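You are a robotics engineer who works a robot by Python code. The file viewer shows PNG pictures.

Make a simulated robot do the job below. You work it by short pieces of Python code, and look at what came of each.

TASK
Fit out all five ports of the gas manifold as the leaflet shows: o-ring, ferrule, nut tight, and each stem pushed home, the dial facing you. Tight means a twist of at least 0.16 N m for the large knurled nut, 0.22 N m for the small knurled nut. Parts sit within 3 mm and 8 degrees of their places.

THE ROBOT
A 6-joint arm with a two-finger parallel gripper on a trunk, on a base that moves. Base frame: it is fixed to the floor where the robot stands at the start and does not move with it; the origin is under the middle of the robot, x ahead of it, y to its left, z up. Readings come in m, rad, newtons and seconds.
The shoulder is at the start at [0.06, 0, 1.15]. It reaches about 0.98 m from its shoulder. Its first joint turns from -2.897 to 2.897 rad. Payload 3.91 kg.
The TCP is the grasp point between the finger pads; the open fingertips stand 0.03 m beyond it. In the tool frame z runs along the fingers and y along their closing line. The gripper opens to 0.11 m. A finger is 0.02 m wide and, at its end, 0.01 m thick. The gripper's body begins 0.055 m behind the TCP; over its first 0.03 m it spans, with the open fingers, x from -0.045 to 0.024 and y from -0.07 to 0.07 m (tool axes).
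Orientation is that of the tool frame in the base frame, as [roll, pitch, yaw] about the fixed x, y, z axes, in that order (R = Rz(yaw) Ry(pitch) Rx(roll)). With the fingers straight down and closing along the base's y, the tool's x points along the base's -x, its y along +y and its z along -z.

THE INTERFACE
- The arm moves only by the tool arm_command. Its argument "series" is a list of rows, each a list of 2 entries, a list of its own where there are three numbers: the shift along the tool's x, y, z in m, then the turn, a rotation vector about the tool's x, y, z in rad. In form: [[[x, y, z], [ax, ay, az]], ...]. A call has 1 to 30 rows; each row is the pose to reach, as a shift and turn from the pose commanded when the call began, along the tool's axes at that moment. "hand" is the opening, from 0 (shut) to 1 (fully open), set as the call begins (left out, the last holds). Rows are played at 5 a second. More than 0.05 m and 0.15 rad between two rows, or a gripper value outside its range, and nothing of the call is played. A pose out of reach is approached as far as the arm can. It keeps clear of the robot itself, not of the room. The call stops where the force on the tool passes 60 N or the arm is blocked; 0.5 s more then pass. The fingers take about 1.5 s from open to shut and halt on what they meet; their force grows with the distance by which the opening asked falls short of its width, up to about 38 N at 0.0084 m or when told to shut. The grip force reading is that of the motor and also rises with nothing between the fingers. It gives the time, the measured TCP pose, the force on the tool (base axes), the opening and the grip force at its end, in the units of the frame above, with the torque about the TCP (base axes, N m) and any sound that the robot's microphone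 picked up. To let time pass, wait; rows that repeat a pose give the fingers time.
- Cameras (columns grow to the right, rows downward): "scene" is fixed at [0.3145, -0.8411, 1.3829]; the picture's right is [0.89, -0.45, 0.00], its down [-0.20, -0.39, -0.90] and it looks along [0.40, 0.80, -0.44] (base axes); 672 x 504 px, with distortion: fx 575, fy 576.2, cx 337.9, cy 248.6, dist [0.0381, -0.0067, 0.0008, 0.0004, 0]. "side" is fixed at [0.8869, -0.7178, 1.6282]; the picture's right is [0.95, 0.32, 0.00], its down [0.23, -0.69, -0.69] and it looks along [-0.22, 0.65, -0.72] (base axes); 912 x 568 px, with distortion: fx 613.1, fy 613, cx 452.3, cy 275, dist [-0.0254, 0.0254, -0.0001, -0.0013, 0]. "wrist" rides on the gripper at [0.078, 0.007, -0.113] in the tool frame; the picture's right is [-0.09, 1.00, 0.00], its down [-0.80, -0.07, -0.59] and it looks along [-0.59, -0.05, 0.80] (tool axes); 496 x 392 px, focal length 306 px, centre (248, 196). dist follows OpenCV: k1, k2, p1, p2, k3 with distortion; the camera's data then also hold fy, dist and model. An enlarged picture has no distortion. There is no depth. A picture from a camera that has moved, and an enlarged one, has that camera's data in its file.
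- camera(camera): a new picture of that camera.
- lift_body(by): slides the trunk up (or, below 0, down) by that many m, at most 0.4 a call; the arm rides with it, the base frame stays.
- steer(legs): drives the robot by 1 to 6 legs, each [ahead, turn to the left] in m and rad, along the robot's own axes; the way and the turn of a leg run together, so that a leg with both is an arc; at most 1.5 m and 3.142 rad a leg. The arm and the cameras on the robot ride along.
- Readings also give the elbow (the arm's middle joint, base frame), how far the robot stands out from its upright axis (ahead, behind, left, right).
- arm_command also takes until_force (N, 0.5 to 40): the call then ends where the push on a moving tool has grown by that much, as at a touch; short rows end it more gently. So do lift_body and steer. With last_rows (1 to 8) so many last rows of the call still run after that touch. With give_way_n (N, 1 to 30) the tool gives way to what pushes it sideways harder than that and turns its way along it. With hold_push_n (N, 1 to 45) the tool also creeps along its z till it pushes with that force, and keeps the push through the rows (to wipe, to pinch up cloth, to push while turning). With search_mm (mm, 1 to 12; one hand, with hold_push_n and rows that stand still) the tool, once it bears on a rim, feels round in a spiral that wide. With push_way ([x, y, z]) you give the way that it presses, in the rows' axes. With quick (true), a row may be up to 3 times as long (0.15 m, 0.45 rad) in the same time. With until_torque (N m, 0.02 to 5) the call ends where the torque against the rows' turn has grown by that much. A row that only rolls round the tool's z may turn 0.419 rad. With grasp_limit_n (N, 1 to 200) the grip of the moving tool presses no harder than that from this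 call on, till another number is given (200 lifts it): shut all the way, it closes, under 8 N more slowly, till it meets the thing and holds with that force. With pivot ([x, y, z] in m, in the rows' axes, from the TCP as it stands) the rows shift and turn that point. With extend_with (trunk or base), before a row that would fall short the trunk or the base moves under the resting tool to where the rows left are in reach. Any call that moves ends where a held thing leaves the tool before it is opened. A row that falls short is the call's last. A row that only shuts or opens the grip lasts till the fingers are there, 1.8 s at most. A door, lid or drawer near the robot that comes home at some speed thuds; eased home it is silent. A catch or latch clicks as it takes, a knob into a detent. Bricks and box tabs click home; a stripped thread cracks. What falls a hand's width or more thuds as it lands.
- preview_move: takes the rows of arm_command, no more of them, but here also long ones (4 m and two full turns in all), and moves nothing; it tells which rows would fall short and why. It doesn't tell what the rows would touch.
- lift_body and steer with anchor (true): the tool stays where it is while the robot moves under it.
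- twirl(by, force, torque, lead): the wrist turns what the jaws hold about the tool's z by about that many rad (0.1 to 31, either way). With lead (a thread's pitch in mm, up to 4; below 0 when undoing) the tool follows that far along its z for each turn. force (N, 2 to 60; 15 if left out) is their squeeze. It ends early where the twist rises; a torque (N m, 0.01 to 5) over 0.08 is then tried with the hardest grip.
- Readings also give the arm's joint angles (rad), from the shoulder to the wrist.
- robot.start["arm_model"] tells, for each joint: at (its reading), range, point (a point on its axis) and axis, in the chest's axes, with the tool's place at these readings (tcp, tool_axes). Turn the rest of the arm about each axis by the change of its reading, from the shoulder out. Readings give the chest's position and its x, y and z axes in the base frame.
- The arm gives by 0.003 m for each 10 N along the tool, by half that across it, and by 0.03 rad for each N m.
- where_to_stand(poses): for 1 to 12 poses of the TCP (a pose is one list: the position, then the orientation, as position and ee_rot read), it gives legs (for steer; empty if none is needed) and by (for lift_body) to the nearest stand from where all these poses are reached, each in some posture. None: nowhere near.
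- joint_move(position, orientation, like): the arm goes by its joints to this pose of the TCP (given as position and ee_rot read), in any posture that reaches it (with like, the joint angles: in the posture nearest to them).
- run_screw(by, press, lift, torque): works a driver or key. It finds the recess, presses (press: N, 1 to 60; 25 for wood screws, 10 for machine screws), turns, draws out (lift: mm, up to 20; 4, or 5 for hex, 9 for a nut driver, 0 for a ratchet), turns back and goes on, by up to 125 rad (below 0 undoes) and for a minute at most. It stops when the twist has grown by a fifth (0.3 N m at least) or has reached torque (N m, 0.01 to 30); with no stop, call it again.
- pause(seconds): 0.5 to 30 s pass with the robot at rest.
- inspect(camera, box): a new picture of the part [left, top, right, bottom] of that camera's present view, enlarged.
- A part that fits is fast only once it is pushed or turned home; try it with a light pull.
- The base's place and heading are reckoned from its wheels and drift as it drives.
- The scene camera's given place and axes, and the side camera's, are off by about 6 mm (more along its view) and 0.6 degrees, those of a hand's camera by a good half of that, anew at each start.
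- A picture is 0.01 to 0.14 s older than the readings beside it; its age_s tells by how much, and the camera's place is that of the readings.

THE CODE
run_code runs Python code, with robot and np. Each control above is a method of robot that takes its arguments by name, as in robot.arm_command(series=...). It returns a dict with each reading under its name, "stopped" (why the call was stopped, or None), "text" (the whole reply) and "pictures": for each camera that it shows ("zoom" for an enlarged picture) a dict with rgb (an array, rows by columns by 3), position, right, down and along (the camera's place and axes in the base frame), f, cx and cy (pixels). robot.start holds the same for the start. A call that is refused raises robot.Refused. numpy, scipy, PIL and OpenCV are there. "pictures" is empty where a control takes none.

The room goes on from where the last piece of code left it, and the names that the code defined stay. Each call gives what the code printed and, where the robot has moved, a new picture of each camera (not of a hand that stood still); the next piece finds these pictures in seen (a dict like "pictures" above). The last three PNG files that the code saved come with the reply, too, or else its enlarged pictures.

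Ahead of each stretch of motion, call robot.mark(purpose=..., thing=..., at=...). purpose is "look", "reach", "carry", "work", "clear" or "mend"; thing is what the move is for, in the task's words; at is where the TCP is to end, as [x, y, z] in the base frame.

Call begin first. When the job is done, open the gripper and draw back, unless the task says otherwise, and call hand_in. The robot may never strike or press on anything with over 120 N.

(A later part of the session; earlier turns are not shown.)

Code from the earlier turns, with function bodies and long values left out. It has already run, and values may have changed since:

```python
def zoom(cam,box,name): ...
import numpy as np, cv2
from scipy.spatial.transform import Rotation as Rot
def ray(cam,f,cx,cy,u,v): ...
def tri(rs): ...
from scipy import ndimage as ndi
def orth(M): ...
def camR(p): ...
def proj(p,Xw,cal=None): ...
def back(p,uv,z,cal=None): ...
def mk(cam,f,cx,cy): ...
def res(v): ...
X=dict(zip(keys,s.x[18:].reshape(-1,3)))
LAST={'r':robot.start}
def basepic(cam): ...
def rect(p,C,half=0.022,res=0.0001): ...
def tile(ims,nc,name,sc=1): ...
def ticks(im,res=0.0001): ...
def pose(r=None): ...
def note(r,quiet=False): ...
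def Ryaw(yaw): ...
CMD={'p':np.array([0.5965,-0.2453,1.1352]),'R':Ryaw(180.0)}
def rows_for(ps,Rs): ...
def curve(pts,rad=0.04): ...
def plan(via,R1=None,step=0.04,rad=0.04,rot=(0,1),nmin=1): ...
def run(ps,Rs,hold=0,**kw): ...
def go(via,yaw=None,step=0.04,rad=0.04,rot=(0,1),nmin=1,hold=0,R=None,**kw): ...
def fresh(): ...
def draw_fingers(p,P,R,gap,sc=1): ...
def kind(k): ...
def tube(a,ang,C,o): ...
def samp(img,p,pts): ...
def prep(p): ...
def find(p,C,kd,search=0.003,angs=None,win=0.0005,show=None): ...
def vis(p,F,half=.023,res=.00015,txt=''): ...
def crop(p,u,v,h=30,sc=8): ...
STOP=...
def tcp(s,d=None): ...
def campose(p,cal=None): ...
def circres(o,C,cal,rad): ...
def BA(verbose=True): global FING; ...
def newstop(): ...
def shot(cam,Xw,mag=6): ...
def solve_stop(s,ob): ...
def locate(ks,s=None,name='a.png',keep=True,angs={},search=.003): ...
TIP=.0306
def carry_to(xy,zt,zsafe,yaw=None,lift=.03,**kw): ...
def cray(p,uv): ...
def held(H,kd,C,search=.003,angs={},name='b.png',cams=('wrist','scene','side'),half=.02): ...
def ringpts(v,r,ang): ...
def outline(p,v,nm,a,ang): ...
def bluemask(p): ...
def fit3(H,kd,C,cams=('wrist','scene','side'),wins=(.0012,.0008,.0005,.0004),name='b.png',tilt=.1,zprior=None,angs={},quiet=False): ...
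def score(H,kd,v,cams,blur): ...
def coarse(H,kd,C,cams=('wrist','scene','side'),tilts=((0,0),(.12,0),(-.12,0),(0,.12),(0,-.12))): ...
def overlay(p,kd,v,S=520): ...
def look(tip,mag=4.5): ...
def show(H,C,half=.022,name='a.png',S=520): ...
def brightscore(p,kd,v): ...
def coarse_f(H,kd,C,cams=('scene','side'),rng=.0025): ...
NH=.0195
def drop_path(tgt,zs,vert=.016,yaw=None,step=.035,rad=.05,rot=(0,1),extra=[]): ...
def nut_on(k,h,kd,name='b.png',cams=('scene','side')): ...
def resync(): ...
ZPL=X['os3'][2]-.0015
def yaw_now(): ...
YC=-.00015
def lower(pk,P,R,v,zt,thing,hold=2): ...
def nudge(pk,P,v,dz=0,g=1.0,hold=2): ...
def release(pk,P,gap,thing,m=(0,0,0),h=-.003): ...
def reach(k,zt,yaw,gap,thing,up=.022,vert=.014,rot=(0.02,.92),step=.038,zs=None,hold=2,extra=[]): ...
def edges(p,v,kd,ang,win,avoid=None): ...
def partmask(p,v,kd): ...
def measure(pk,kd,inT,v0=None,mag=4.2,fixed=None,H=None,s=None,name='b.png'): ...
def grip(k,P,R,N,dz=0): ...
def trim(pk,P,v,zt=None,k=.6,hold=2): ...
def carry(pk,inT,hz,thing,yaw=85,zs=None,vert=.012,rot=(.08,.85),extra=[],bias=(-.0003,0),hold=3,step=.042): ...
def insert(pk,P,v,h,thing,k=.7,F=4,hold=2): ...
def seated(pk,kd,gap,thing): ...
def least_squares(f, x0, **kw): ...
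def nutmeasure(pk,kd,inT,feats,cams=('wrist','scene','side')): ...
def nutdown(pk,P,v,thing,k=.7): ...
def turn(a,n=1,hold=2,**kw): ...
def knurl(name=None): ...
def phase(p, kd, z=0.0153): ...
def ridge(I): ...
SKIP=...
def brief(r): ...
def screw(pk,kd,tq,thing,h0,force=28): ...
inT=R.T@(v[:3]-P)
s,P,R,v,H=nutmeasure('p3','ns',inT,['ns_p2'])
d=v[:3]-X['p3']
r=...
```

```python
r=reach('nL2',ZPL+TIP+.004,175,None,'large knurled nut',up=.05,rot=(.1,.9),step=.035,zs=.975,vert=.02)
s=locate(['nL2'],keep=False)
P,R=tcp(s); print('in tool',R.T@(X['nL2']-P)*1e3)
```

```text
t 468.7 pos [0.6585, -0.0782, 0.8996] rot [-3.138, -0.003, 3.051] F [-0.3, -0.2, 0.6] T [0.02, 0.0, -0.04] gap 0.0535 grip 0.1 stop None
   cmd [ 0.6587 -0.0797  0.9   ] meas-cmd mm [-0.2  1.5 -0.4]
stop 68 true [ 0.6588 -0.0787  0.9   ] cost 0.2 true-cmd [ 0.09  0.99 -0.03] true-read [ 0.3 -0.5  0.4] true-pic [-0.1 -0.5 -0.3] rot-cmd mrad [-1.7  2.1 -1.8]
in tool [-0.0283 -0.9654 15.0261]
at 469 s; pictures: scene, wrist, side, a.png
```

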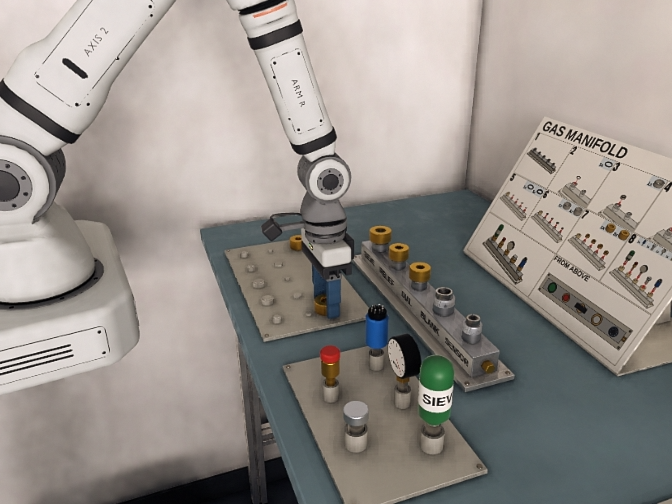

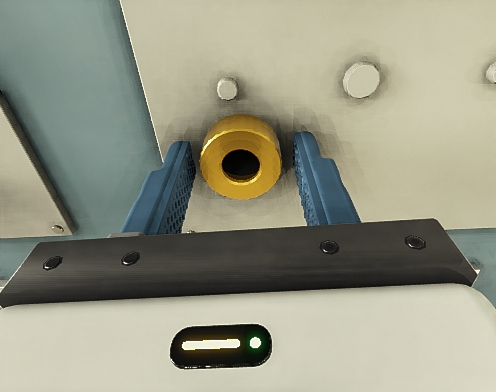

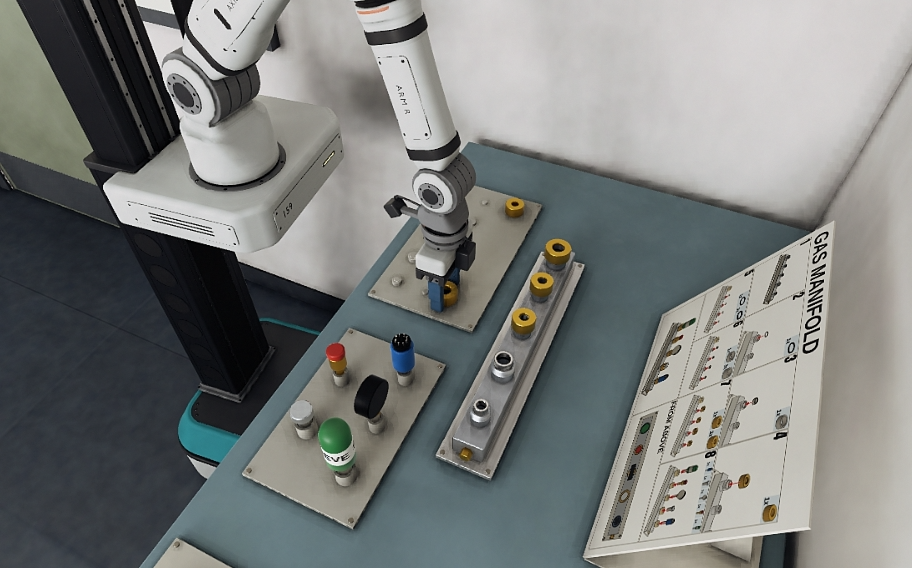

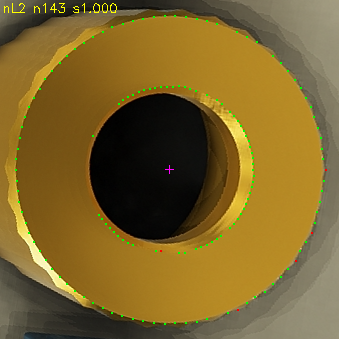

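```python
v3,_=nut_on('p3',.0114,'ns',name=None); X['ns_p3'][2]=v3[2]
inT,r=grip('nL2',P,R,15); print(inT)
if r['finger_gap']>.038:
    r=carry('p4',inT,inT[2]+NH+.003,'large knurled nut to BLANK port',bias=(-.0003,0),yaw=188,vert=.014)
    s,P,R,v,H=nutmeasure('p4','nL',inT,['ns_p3'],cams=('wrist','scene'))
```

```text
p3 nut-port [-0.01  0.08 11.38] tilt [-0.  -0.1]
t 469.9 pos [0.6579, -0.0794, 0.8995] rot [-3.138, -0.003, 3.051] F [-0.2, -1.2, 0.9] T [0.03, 0.03, 0.01] gap 0.0414 grip 14.0 stop None
   cmd [ 0.6587 -0.0795  0.9   ] meas-cmd mm [-0.8  0.1 -0.5]
[ 0.     -0.0001  0.015 ]
t 473.6 pos [0.7932, -0.2216, 0.9682] rot [3.138, 0.001, -3.001] F [-0.5, -0.1, -0.4] T [0.0, -0.03, 0.0] gap 0.0414 grip 13.4 stop None
   cmd [ 0.7927 -0.2212  0.9671] meas-cmd mm [ 0.5 -0.4  1.1]
stop 69 true [ 0.7925 -0.2222  0.9674] cost 0.3 true-cmd [-0.18 -1.01  0.31] true-read [-0.7 -0.6 -0.8] true-pic [0.5 0.3 0.2] rot-cmd mrad [ 2.2 -0.   0.2]
fit3 nL [ 0.7924 -0.2223  0.9521] tilt deg [ 0.3 -0.1] {'wrist': 154, 'scene': 109}
in tool [ 0.09 -0.11 15.36] PART-PORT [-0.57 -0.95 22.48]
at 474 s; pictures: scene, wrist, side, a.png, b.png
```

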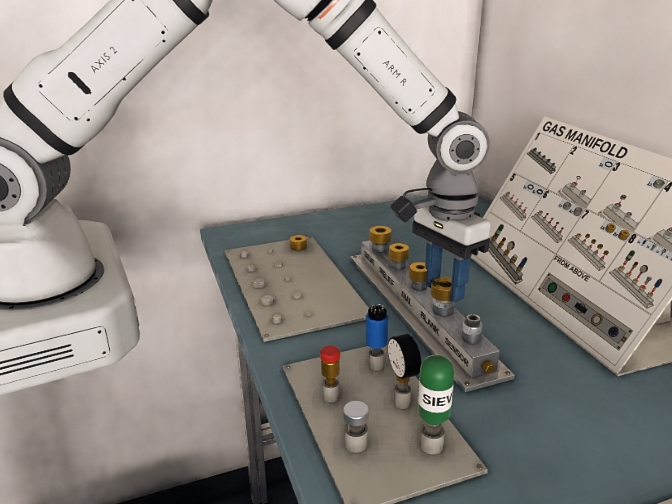

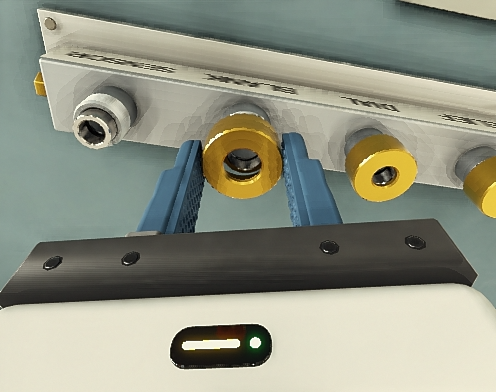

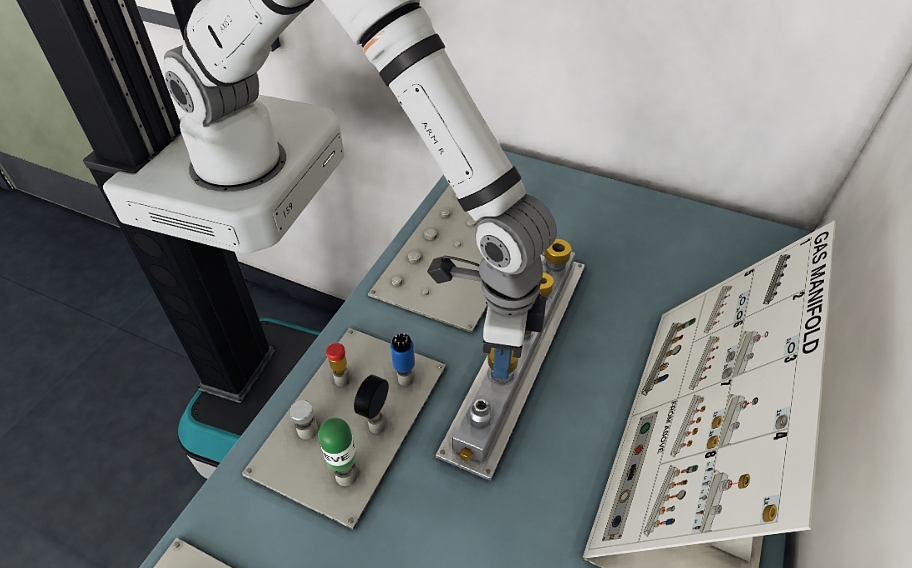

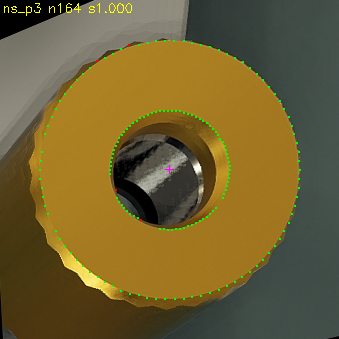

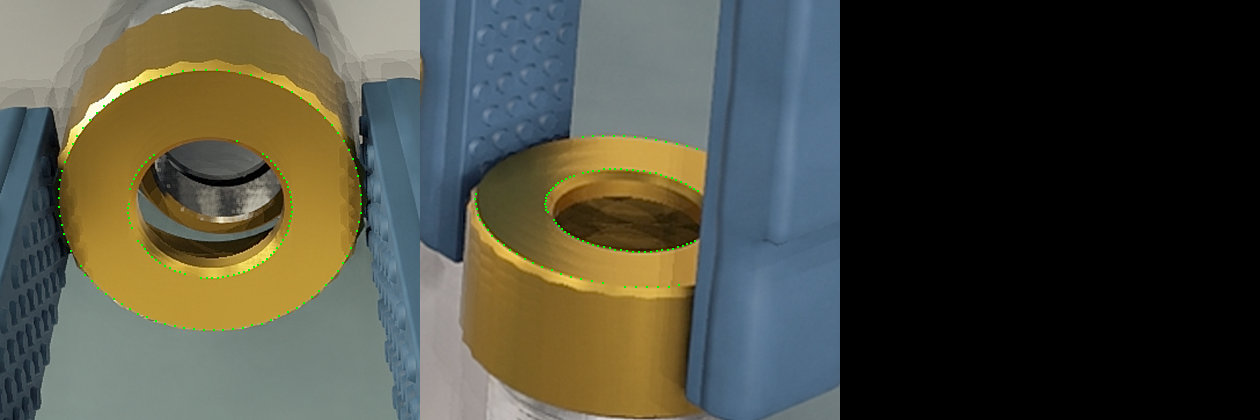

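```python
inT=R.T@(v[:3]-P)
r=nutdown('p4',P,v,'large knurled nut onto BLANK port')
s,P,R,v,H=nutmeasure('p4','nL',inT,['ns_p3'],cams=('wrist','scene')); d=v[:3]-X['p4']
if np.hypot(*d[:2])<.0003 and d[2]<.0175:
    r=screw('p4','nL',.25,'large knurled nut on BLANK port',d[2]-.0002,force=22)
```

```text
shift [0.52 0.65 0.  ] h 0.005981597544469655
t 476.1 pos [0.7941, -0.2218, 0.9612] rot [3.14, 0.001, -3.001] F [-0.8, 0.9, -0.9] T [-0.02, -0.03, 0.01] gap 0.0413 grip 13.2 stop stopped in row 10: the force on the tool changed by as much as was asked; the commanded pose now lies on the row's line, as far along as the tool got
stop 70 true [ 0.7933 -0.2211  0.9617] cost 0.5 true-cmd [0.24 0.11 0.47] true-read [-0.8  0.7  0.5] true-pic [-0.2  0.7  1.3] rot-cmd mrad [ 1.8 -0.1 -0.3]
fit3 nL [ 0.793  -0.2212  0.9461] tilt deg [ 0. -0.] {'wrist': 167, 'scene': 109}
in tool [ 0.29 -0.1  15.58] PART-PORT [ 0.05  0.09 16.5 ]
to seat about 19.266778097391022 first 5
t 527.2 pos [0.7939, -0.2204, 0.9563] rot [-3.132, 0.001, 0.151] F [-0.4, -0.2, -0.8] T [-0.01, 0.01, 0.0] gap 0.0631 grip 0.0 stop None
['mean force: [0.05, 0.05, 0.13]', 'joint angles: [0.391, 0.782, 0.0, 1.609, 0.01, 0.757, 2.592]', 'fingers rolled: 15.691', 'strokes: 6']
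t 564.3 pos [0.793, -0.2211, 0.9561] rot [-3.134, 0.0, 0.341] F [0.0, 0.4, 0.4] T [-0.02, 0.04, -0.02] gap 0.0624 grip 0.0 stop None
['mean force: [0.59, -0.32, -0.48]', 'joint angles: [0.391, 0.782, 0.0, 1.614, 0.01, 0.75, 2.402]', 'fingers rolled: 6.056', 'strokes: 5']
p4 nut-port [-0.01  0.05 11.5 ] tilt [-0. -0.]
stop 71 true [ 0.7926 -0.2211  0.9559] cost 0.1 true-cmd [-0.39  0.04 -0.24] true-read [-0.4  0.  -0.2] true-pic [0.3 0.5 0.5] rot-cmd mrad [0.3 0.9 0.6]
at 564 s; pictures: scene, wrist, side, b.png, a.png
```

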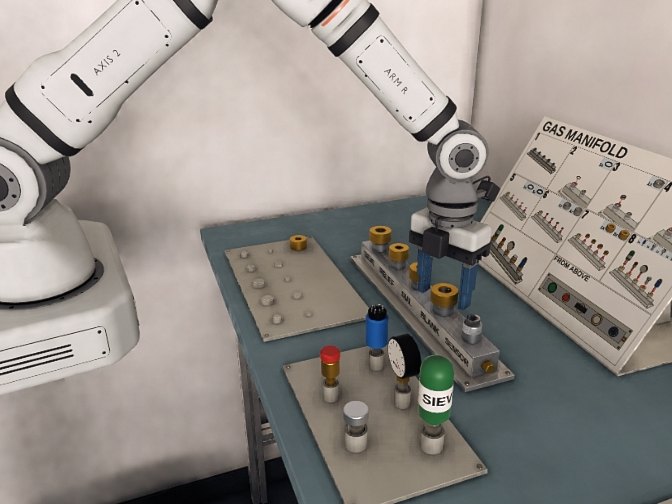

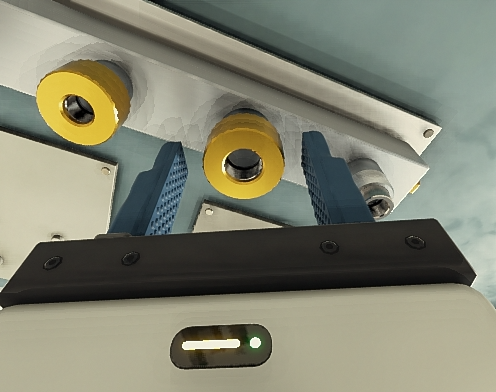

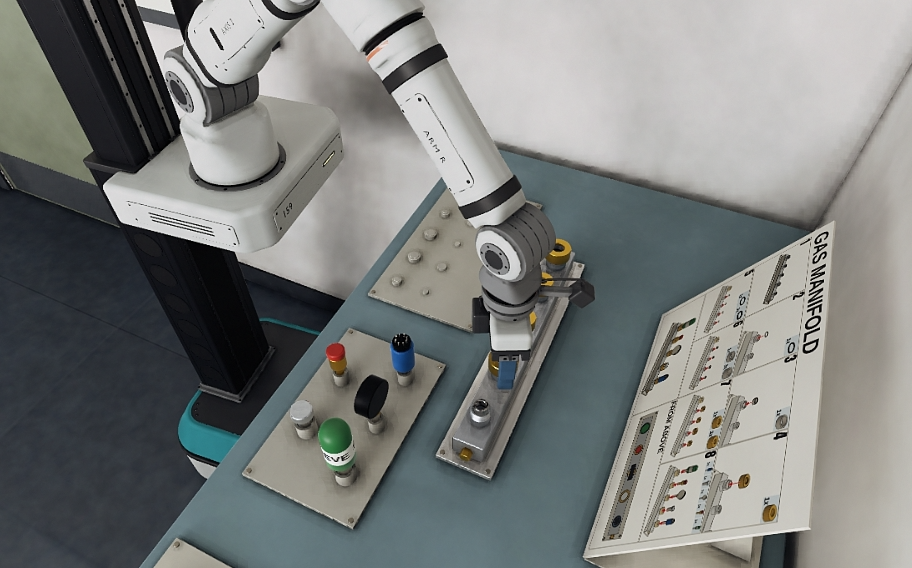

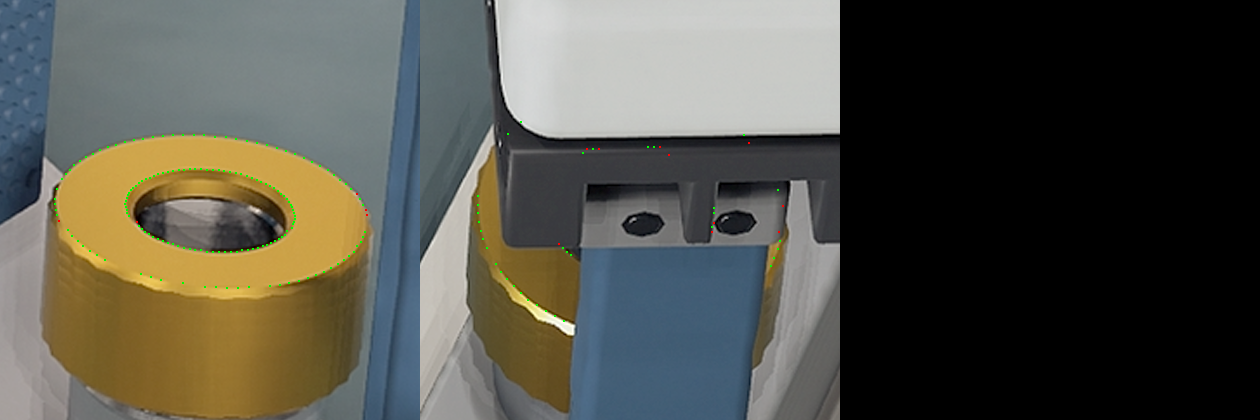

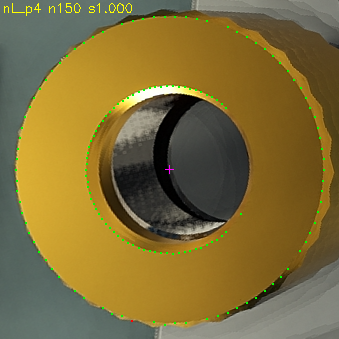

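```python
def finish(pk,tq,thing,a=.3,n=20):
    yw=yaw_now(); c=X[pk]; tgt=np.r_[c[:2]-(Ryaw(yw)@[0,YC,0])[:2],CMD['p'][2]]
    robot.mark(purpose='work',thing=thing,at=tgt.tolist())
    r=run([tgt],[Ryaw(yw)],hold=1,hand=0.0,grasp_limit_n=200)
    Rs=[CMD['R']@Rot.from_rotvec([0,0,a*(i+1)/n]).as_matrix() for i in range(n)]
    y0=r['ee_rot'][2]
    r=note(robot.arm_command(series=rows_for([CMD['p']]*n,Rs),until_torque=tq)); brief(r); print('turned',y0-r['ee_rot'][2]); resync()
    return r
r=finish('p4',.26,'large knurled nut on BLANK port')
```

```text
t 565.5 pos [0.7939, -0.221, 0.9558] rot [-3.14, 0.003, 0.343] F [1.7, 2.9, -0.2] T [-0.13, -0.12, -0.07] gap 0.0402 grip 38.1 stop None
   cmd [ 0.793  -0.2215  0.9559] meas-cmd mm [ 0.9  0.5 -0.1]
t 572.1 pos [0.7938, -0.2212, 0.9557] rot [-3.138, -0.002, 0.119] F [0.0, 1.4, 0.3] T [-0.12, -0.05, 0.05] gap 0.0402 grip 37.6 stop stopped in row 17: the torque grew by the amount asked; the commanded pose is now the measured one
['joint angles: [0.389, 0.782, 0.0, 1.613, 0.003, 0.747, 2.63]', "joints allow a turn about the tool's z of: [0.349, -5.585]", 'stopped in row 17: the torque grew by the amount asked; the commanded pose is now the measured one']
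turned 0.22400000000000003
at 572 s; pictures: scene, wrist, side
```

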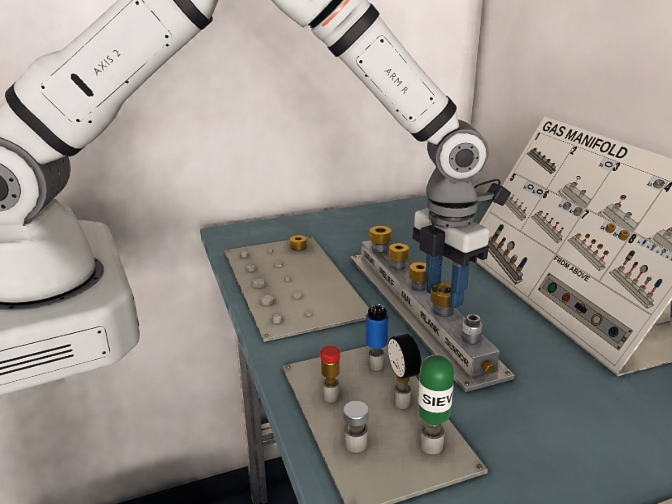

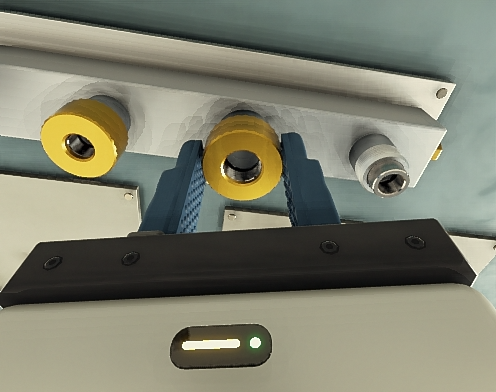

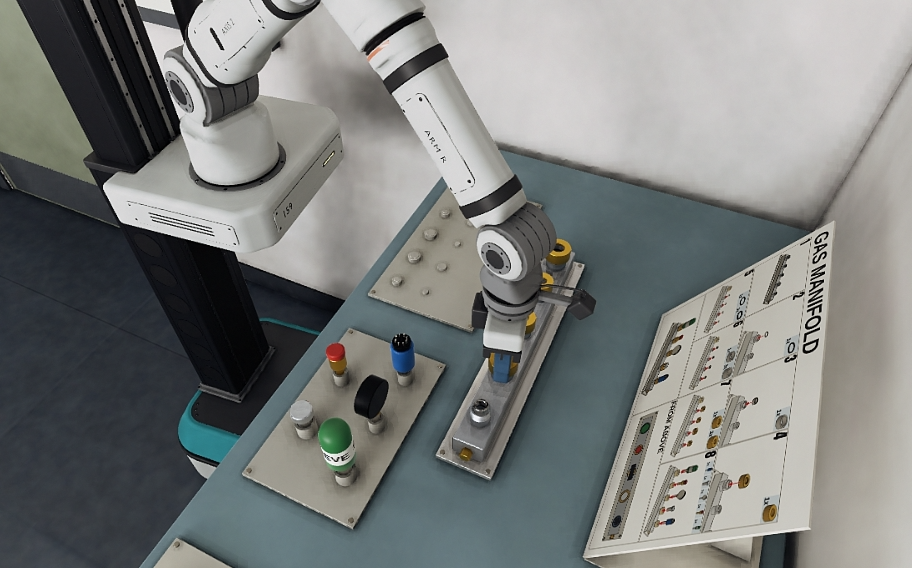

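```python
v1,_=nut_on('p1',.0116,'nL',name=None)
A=knurl(); Ia,q=phase(A,'nL')
def ridge(I,n):
    g=I[18:50,60:420,0].astype(float).mean(0); g-=ndi.gaussian_filter1d(g,25); a=np.radians(np.arange(-60,60,.25))[60:420]
    return np.angle(np.sum(g*np.exp(-1j*n*a)))/n, max((abs(np.sum(g*np.exp(-1j*m*a))),m) for m in range(24,44))[1]
y0=LAST['r']['ee_rot'][2]
r=turn(.07,n=5,hold=0,until_torque=.4)
B=knurl(); Ib,q=phase(B,'nL'); n=ridge(Ia,36)[1]; print(n,ridge(Ia,n),ridge(Ib,n),'hand',y0-r['ee_rot'][2])
tile([Ia,Ib],1,'a.png',3)
```

```text
p1 nut-port [-0.02 -0.11 11.64] tilt [ 0.1 -0. ]
t 573.5 pos [0.7938, -0.2212, 0.9557] rot [-3.139, 0.001, 0.059] F [0.3, 0.6, 1.9] T [0.29, 0.08, 0.33] gap 0.0402 grip 38.1 stop None
   cmd [ 0.7938 -0.2212  0.9557] meas-cmd mm [0. 0. 0.]
30 (np.float64(0.04771650129879261), 30) (np.float64(0.049813579382484846), 31) hand 0.06
at 573 s; pictures: scene, wrist, side, a.png
```

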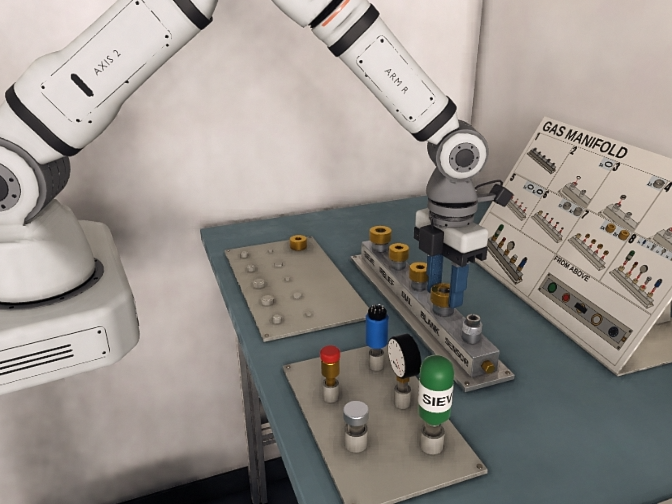

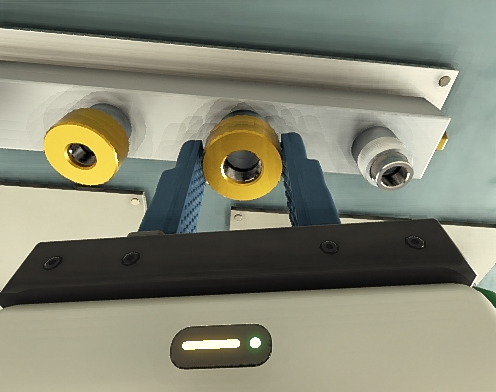

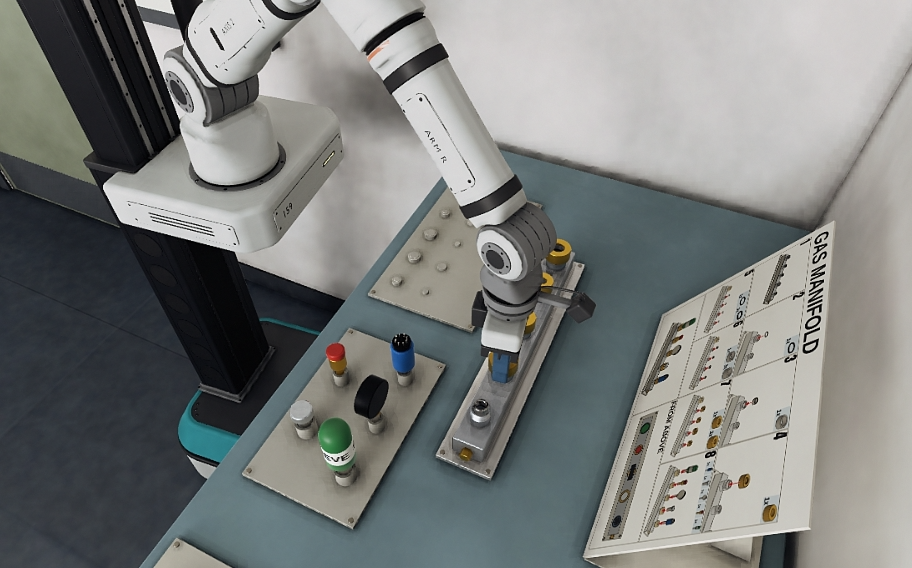

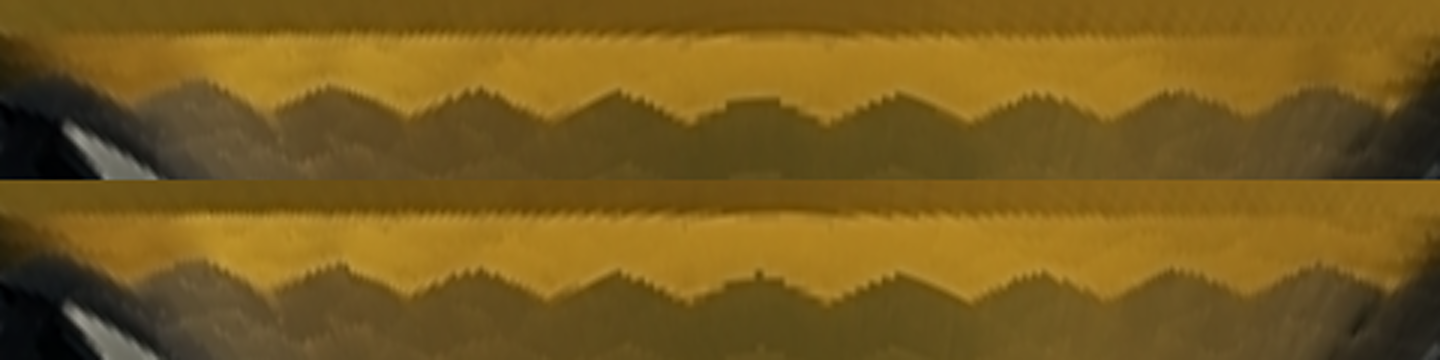

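```python
robot.mark(purpose='clear',thing='large knurled nut',at=CMD['p'].tolist())
r=run([CMD['p']],[CMD['R']],hand=.050/.11)
resync(); s=newstop(); STOP[s]['R']=orth(STOP[s]['Rread']+STOP[s]['Rpic'])
v,H=nut_on('p4',.0115,'nL',name=None); X['nL_p4'][2]=v[2]
s=locate(['nL_p4','ns_p3'],s=s,keep=False,search=.002,name=None); P,R=tcp(s); CMD['p']=P.copy(); CMD['R']=R.copy()
r=reach('nLa',X['nLa'][2]+.0150,75,None,'large knurled nut on SIEVE port',up=.05,rot=(.05,.9),step=.038,zs=1.005,vert=.018)
s=locate(['nLa'],keep=False)
P,R=tcp(s); print('in tool',R.T@(X['nLa']-P)*1e3)
```

```text
t 574.2 pos [0.7941, -0.2212, 0.9554] rot [-3.141, 0.002, 0.056] F [-0.2, -0.1, -0.1] T [-0.02, 0.01, 0.0] gap 0.0503 grip 0.1 stop None
   cmd [ 0.7938 -0.2212  0.9557] meas-cmd mm [ 0.3  0.  -0.3]
p4 nut-port [-0.04  0.04 11.48] tilt [0.1 0. ]
stop 74 true [ 0.7939 -0.2214  0.9555] cost 0.7 true-cmd [-0.21 -0.24  0.14] true-read [-0.2 -0.2  0.1] true-pic [-1.4  0.4  0.8] rot-cmd mrad [ 0.3  0.1 -0.9]
t 578.1 pos [0.8182, 0.0187, 0.9567] rot [-3.137, 0.001, 1.303] F [-0.6, -0.5, 0.2] T [0.03, 0.01, 0.0] gap 0.0503 grip 0.1 stop None
   cmd [0.8194 0.0173 0.9562] meas-cmd mm [-1.2  1.4  0.5]
stop 75 true [0.8193 0.0177 0.9572] cost 0.5 true-cmd [-0.17  0.45  0.99] true-read [ 1.1 -1.   0.5] true-pic [0.4 0.1 0.2] rot-cmd mrad [ 0.3  3.1 -3.8]
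in tool [-0.3791  0.3276 15.9866]
at 578 s; pictures: scene, wrist, side, a.png
```

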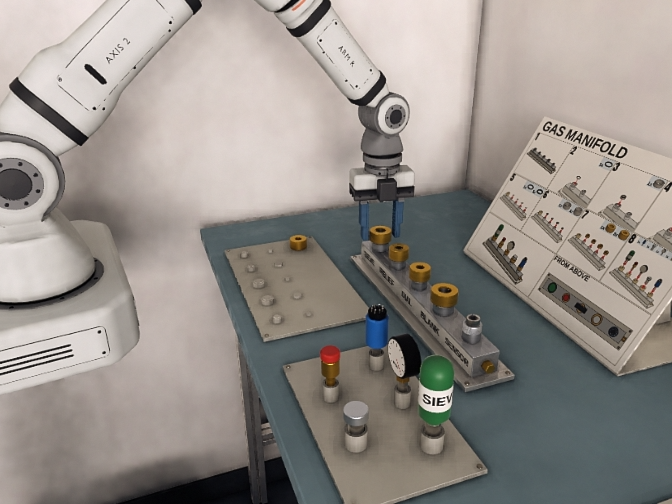

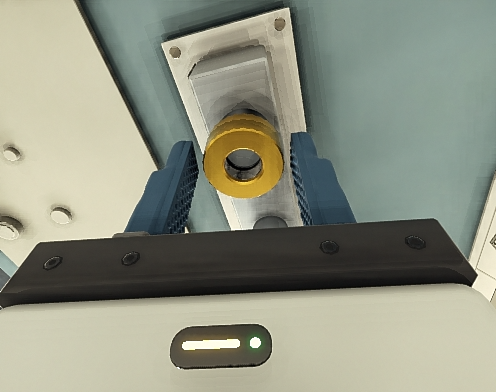

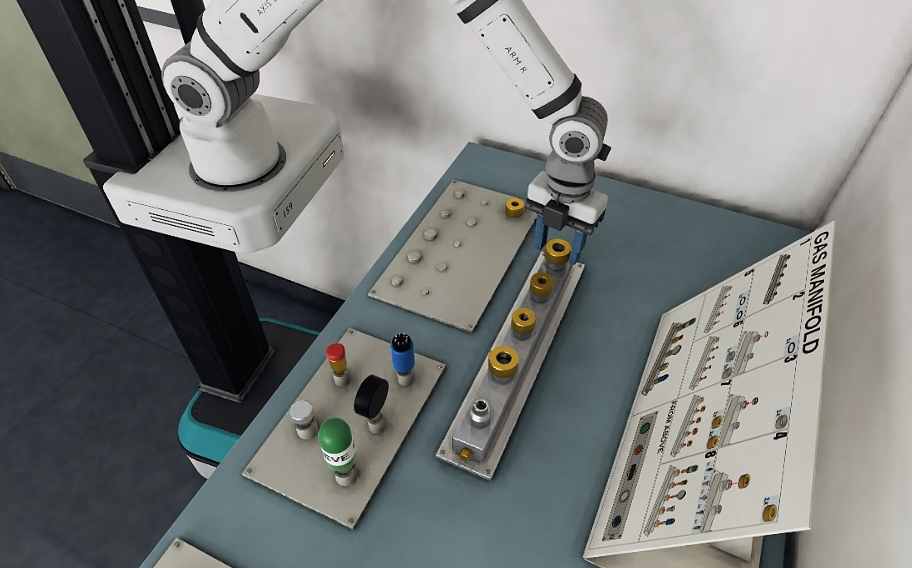

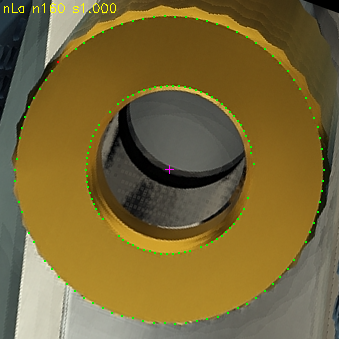

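```python
CMD['p']=CMD['p']+.6*(P-CMD['p']); tgt=np.r_[X['p1'][:2]-(CMD['R']@[0,YC,0])[:2],CMD['p'][2]]
robot.mark(purpose='work',thing='large knurled nut on SIEVE port (check twist)',at=tgt.tolist())
r=run([tgt],[CMD['R']],hold=1,hand=0.0,grasp_limit_n=200); y0=r['ee_rot'][2]
r=turn(.07,n=5,hold=0,until_torque=.4); print('hand',y0-r['ee_rot'][2])
```

```text
t 579.3 pos [0.8186, 0.0184, 0.9564] rot [-3.14, -0.001, 1.302] F [-2.7, 1.3, 0.2] T [0.09, 0.16, -0.04] gap 0.0403 grip 37.8 stop None
   cmd [0.8196 0.0173 0.9568] meas-cmd mm [-1.   1.1 -0.4]
t 581.0 pos [0.8185, 0.0183, 0.9564] rot [-3.138, -0.002, 1.245] F [-4.9, 1.1, 0.2] T [-0.01, 0.05, 0.24] gap 0.0403 grip 37.2 stop None
   cmd [0.8196 0.0173 0.9568] meas-cmd mm [-1.1  1.  -0.4]
hand 0.05699999999999994
at 581 s; pictures: scene, wrist, side
```

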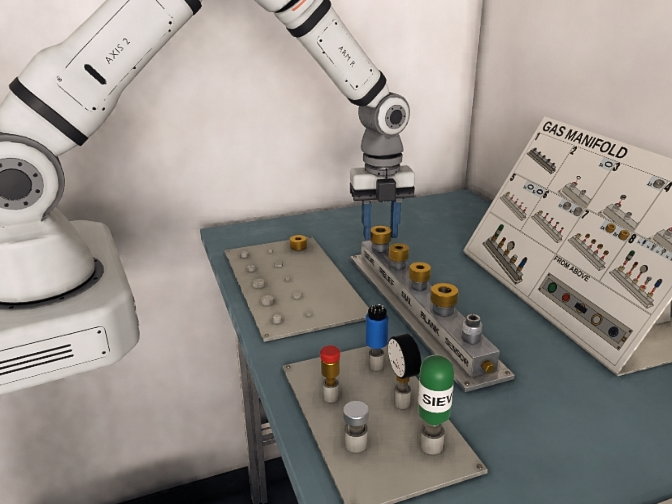

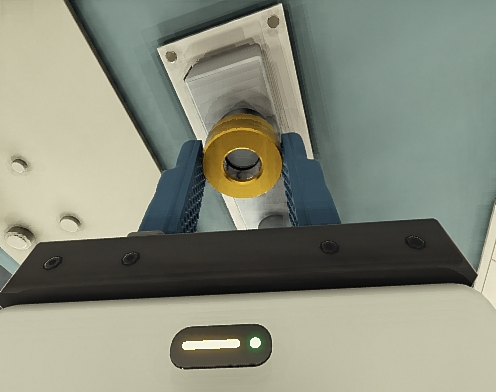

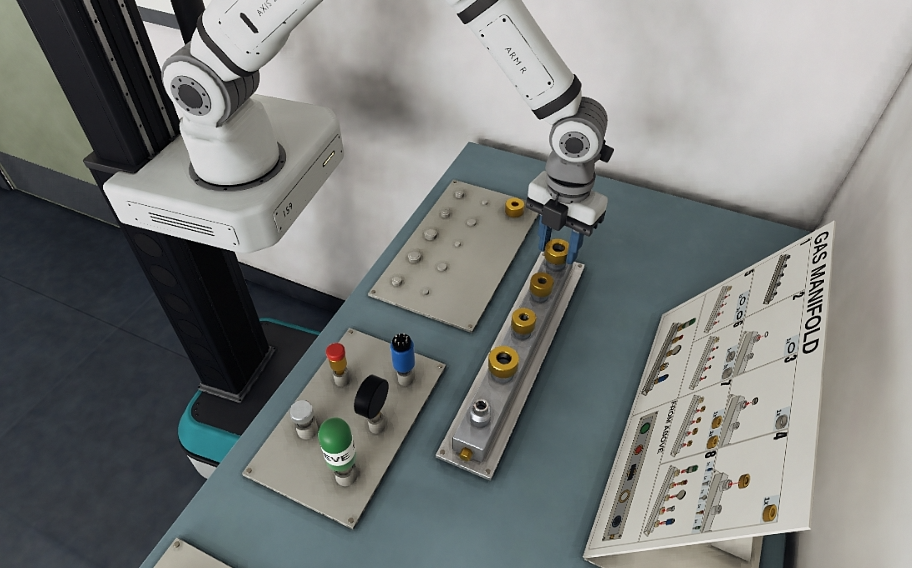

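```python
robot.mark(purpose='clear',thing='large knurled nut',at=CMD['p'].tolist())
r=run([CMD['p']],[CMD['R']],hand=.050/.11)
r=reach('ns1',ZPL+TIP+.0045,120,None,'small knurled nut',up=.05,rot=(.05,.9),step=.035,zs=.975,vert=.02)
s=locate(['ns1'],keep=False)
P,R=tcp(s); print('in tool',R.T@(X['ns1']-P)*1e3)
```

```text
t 582.2 pos [0.822, 0.0172, 0.9569] rot [-3.137, -0.001, 1.233] F [-0.3, 0.9, -0.5] T [0.05, -0.02, 0.02] gap 0.0502 grip 0.0 stop None
   cmd [0.8196 0.0173 0.9568] meas-cmd mm [ 2.4 -0.1  0.1]
t 585.7 pos [0.7147, 0.1697, 0.9018] rot [-3.139, 0.0, 2.09] F [0.7, 0.5, 1.4] T [0.0, -0.01, 0.01] gap 0.0502 grip 0.0 stop None
   cmd [0.7123 0.168  0.9005] meas-cmd mm [2.4 1.7 1.3]
stop 76 true [0.7146 0.169  0.9011] cost 0.7 true-cmd [2.3 1.  0.6] true-read [-0.1 -0.7 -0.7] true-pic [ 1.2 -0.2 -0.4] rot-cmd mrad [-0.4  1.2 -2.4]
in tool [ 0.2809 -2.4746 16.1729]
at 586 s; pictures: scene, wrist, side, a.png
```

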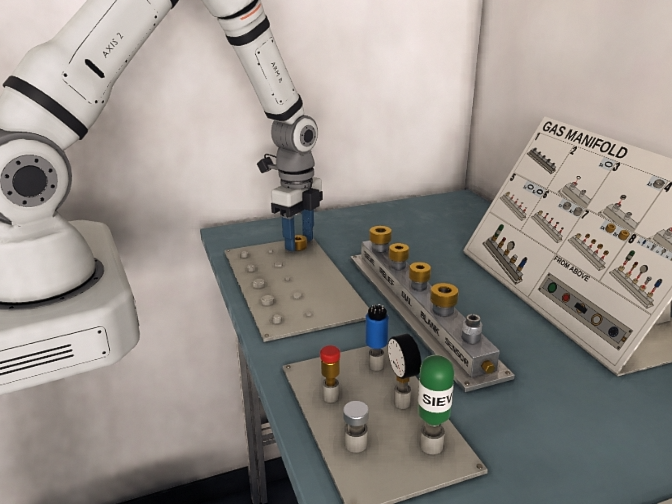

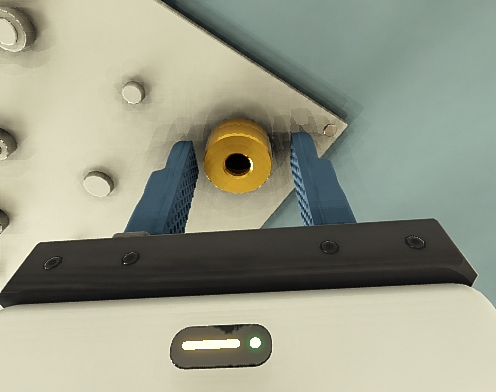

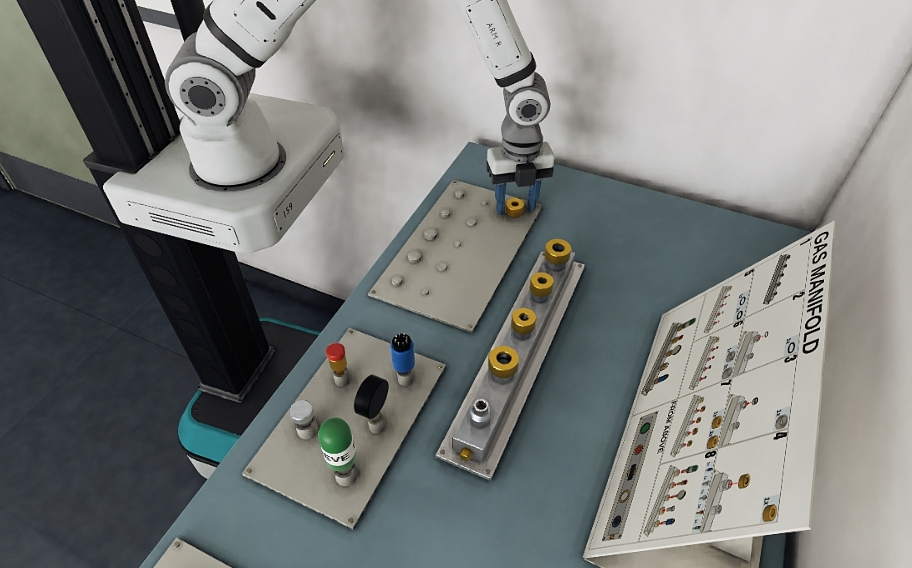

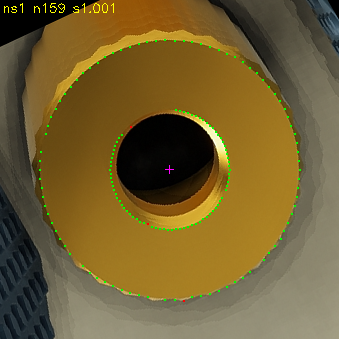

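```python
CMD['p']=CMD['p']+.8*(P-CMD['p'])
inT,r=grip('ns1',P,R,15,dz=-.0005); print(inT)
if r['finger_gap']>.032:
    r=carry('p5',inT,inT[2]+NH+.004,'small knurled nut to SENSOR port',bias=(-.0002,0),yaw=182,vert=.014,step=.045)
    s,P,R,v,H=nutmeasure('p5','ns',inT,['nL_p4'],cams=('wrist','scene'))
```

```text
t 586.9 pos [0.7119, 0.1691, 0.8998] rot [-3.14, 0.0, 2.092] F [0.1, 0.3, 0.7] T [0.0, -0.02, 0.01] gap 0.0354 grip 14.9 stop None
   cmd [0.7125 0.1681 0.9006] meas-cmd mm [-0.6  1.  -0.8]
[ 0.     -0.0001  0.0156]
t 592.0 pos [0.781, -0.3008, 0.9684] rot [-3.141, 0.0, -3.112] F [1.2, 0.0, -1.1] T [0.03, -0.02, 0.01] gap 0.0353 grip 14.1 stop None
   cmd [ 0.784  -0.3007  0.9687] meas-cmd mm [-3.  -0.1 -0.3]
stop 77 true [ 0.7806 -0.3011  0.9676] cost 1.4 true-cmd [-3.37 -0.44 -1.04] true-read [-0.4 -0.3 -0.8] true-pic [-1.   0.1 -0.5] rot-cmd mrad [-0.3 -0.1 -2.3]
fit3 ns [ 0.7808 -0.3012  0.9521] tilt deg [ 0.  -0.1] {'wrist': 154, 'scene': 100}
in tool [-0.2  -0.1  15.52] PART-PORT [-3.37 -0.39 22.57]
at 592 s; pictures: scene, wrist, side, a.png, b.png
```

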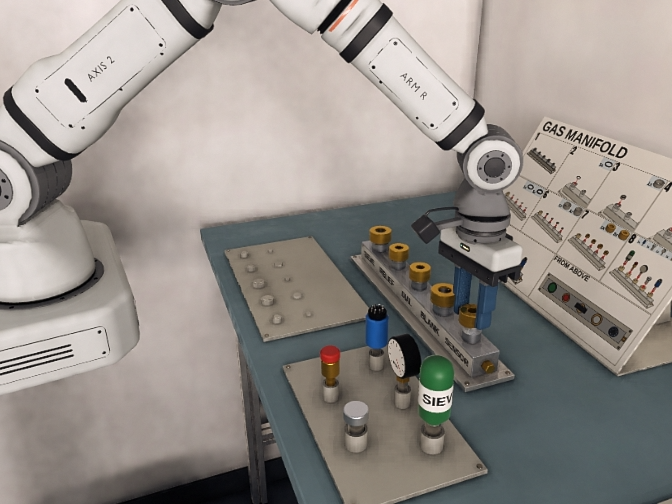

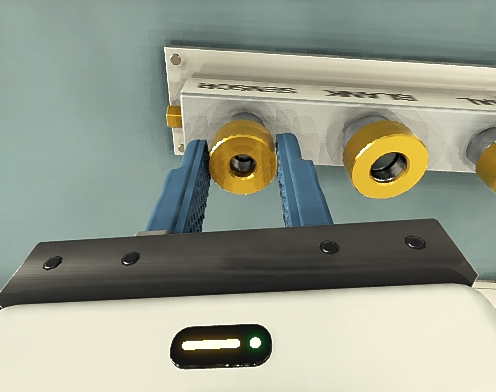

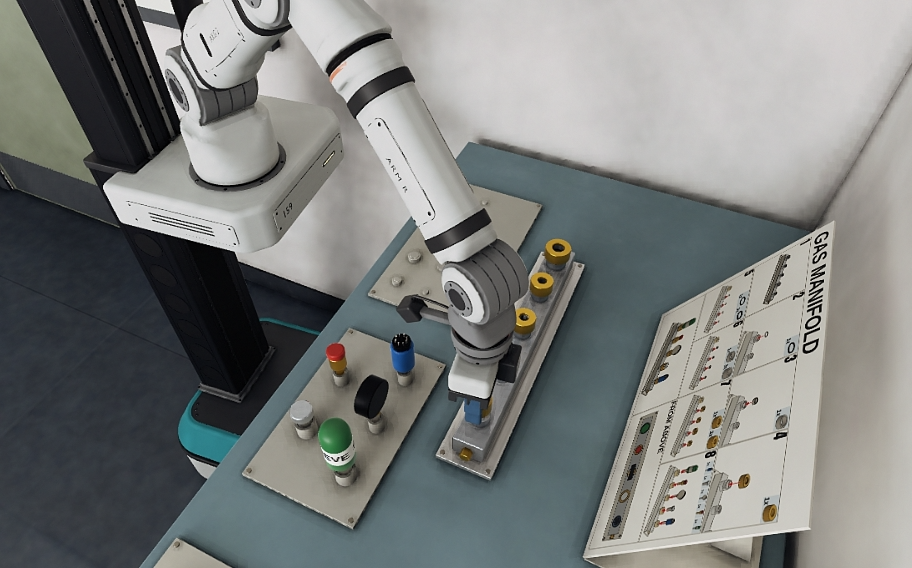

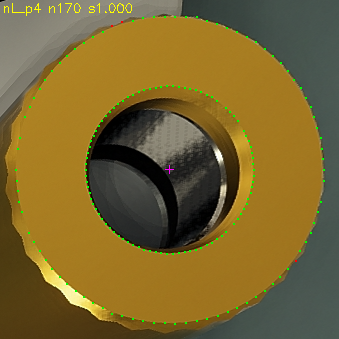

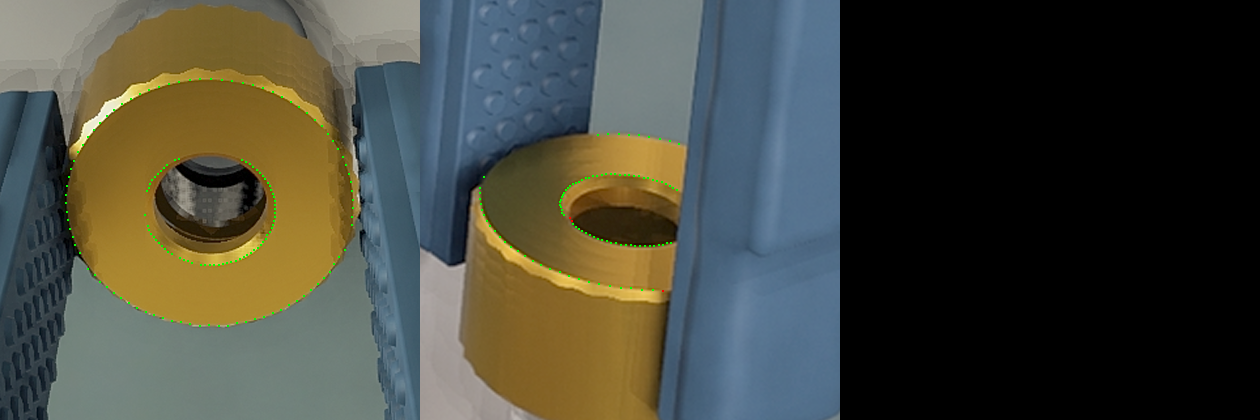

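```python
inT=R.T@(v[:3]-P)
Pf=CMD['p']+.85*(P-CMD['p']); CMD['p']=Pf.copy(); d=X['p5']-v[:3]; tgt=np.r_[P[:2]+d[:2],Pf[2]-.0015]
r=run([np.r_[tgt[:2],Pf[2]],tgt],[CMD['R']]*2,hold=2)
s,P,R,v,H=nutmeasure('p5','ns',inT,['nL_p4'],cams=('wrist','scene'))
tile([shot('wrist',v[:3],6)['rgb']],1,'c.png',1.8)
```

```text
t 592.9 pos [0.7843, -0.3002, 0.9657] rot [-3.141, 0.0, -3.112] F [0.7, 0.0, -1.4] T [-0.03, 0.01, 0.02] gap 0.0353 grip 13.9 stop None
   cmd [ 0.784  -0.3008  0.9663] meas-cmd mm [ 0.3  0.6 -0.6]
stop 78 true [ 0.7842 -0.3006  0.966 ] cost 0.0 true-cmd [ 0.21  0.17 -0.29] true-read [-0.1 -0.4  0.3] true-pic [ 0.3 -0.4  0.2] rot-cmd mrad [-0.3 -0.6 -2.6]
fit3 ns [ 0.7844 -0.3007  0.9505] tilt deg [ 0.  -0.1] {'wrist': 155, 'scene': 101}
in tool [-0.19 -0.11 15.49] PART-PORT [ 0.21  0.16 20.96]
at 593 s; pictures: scene, wrist, side, a.png, b.png, c.png
```

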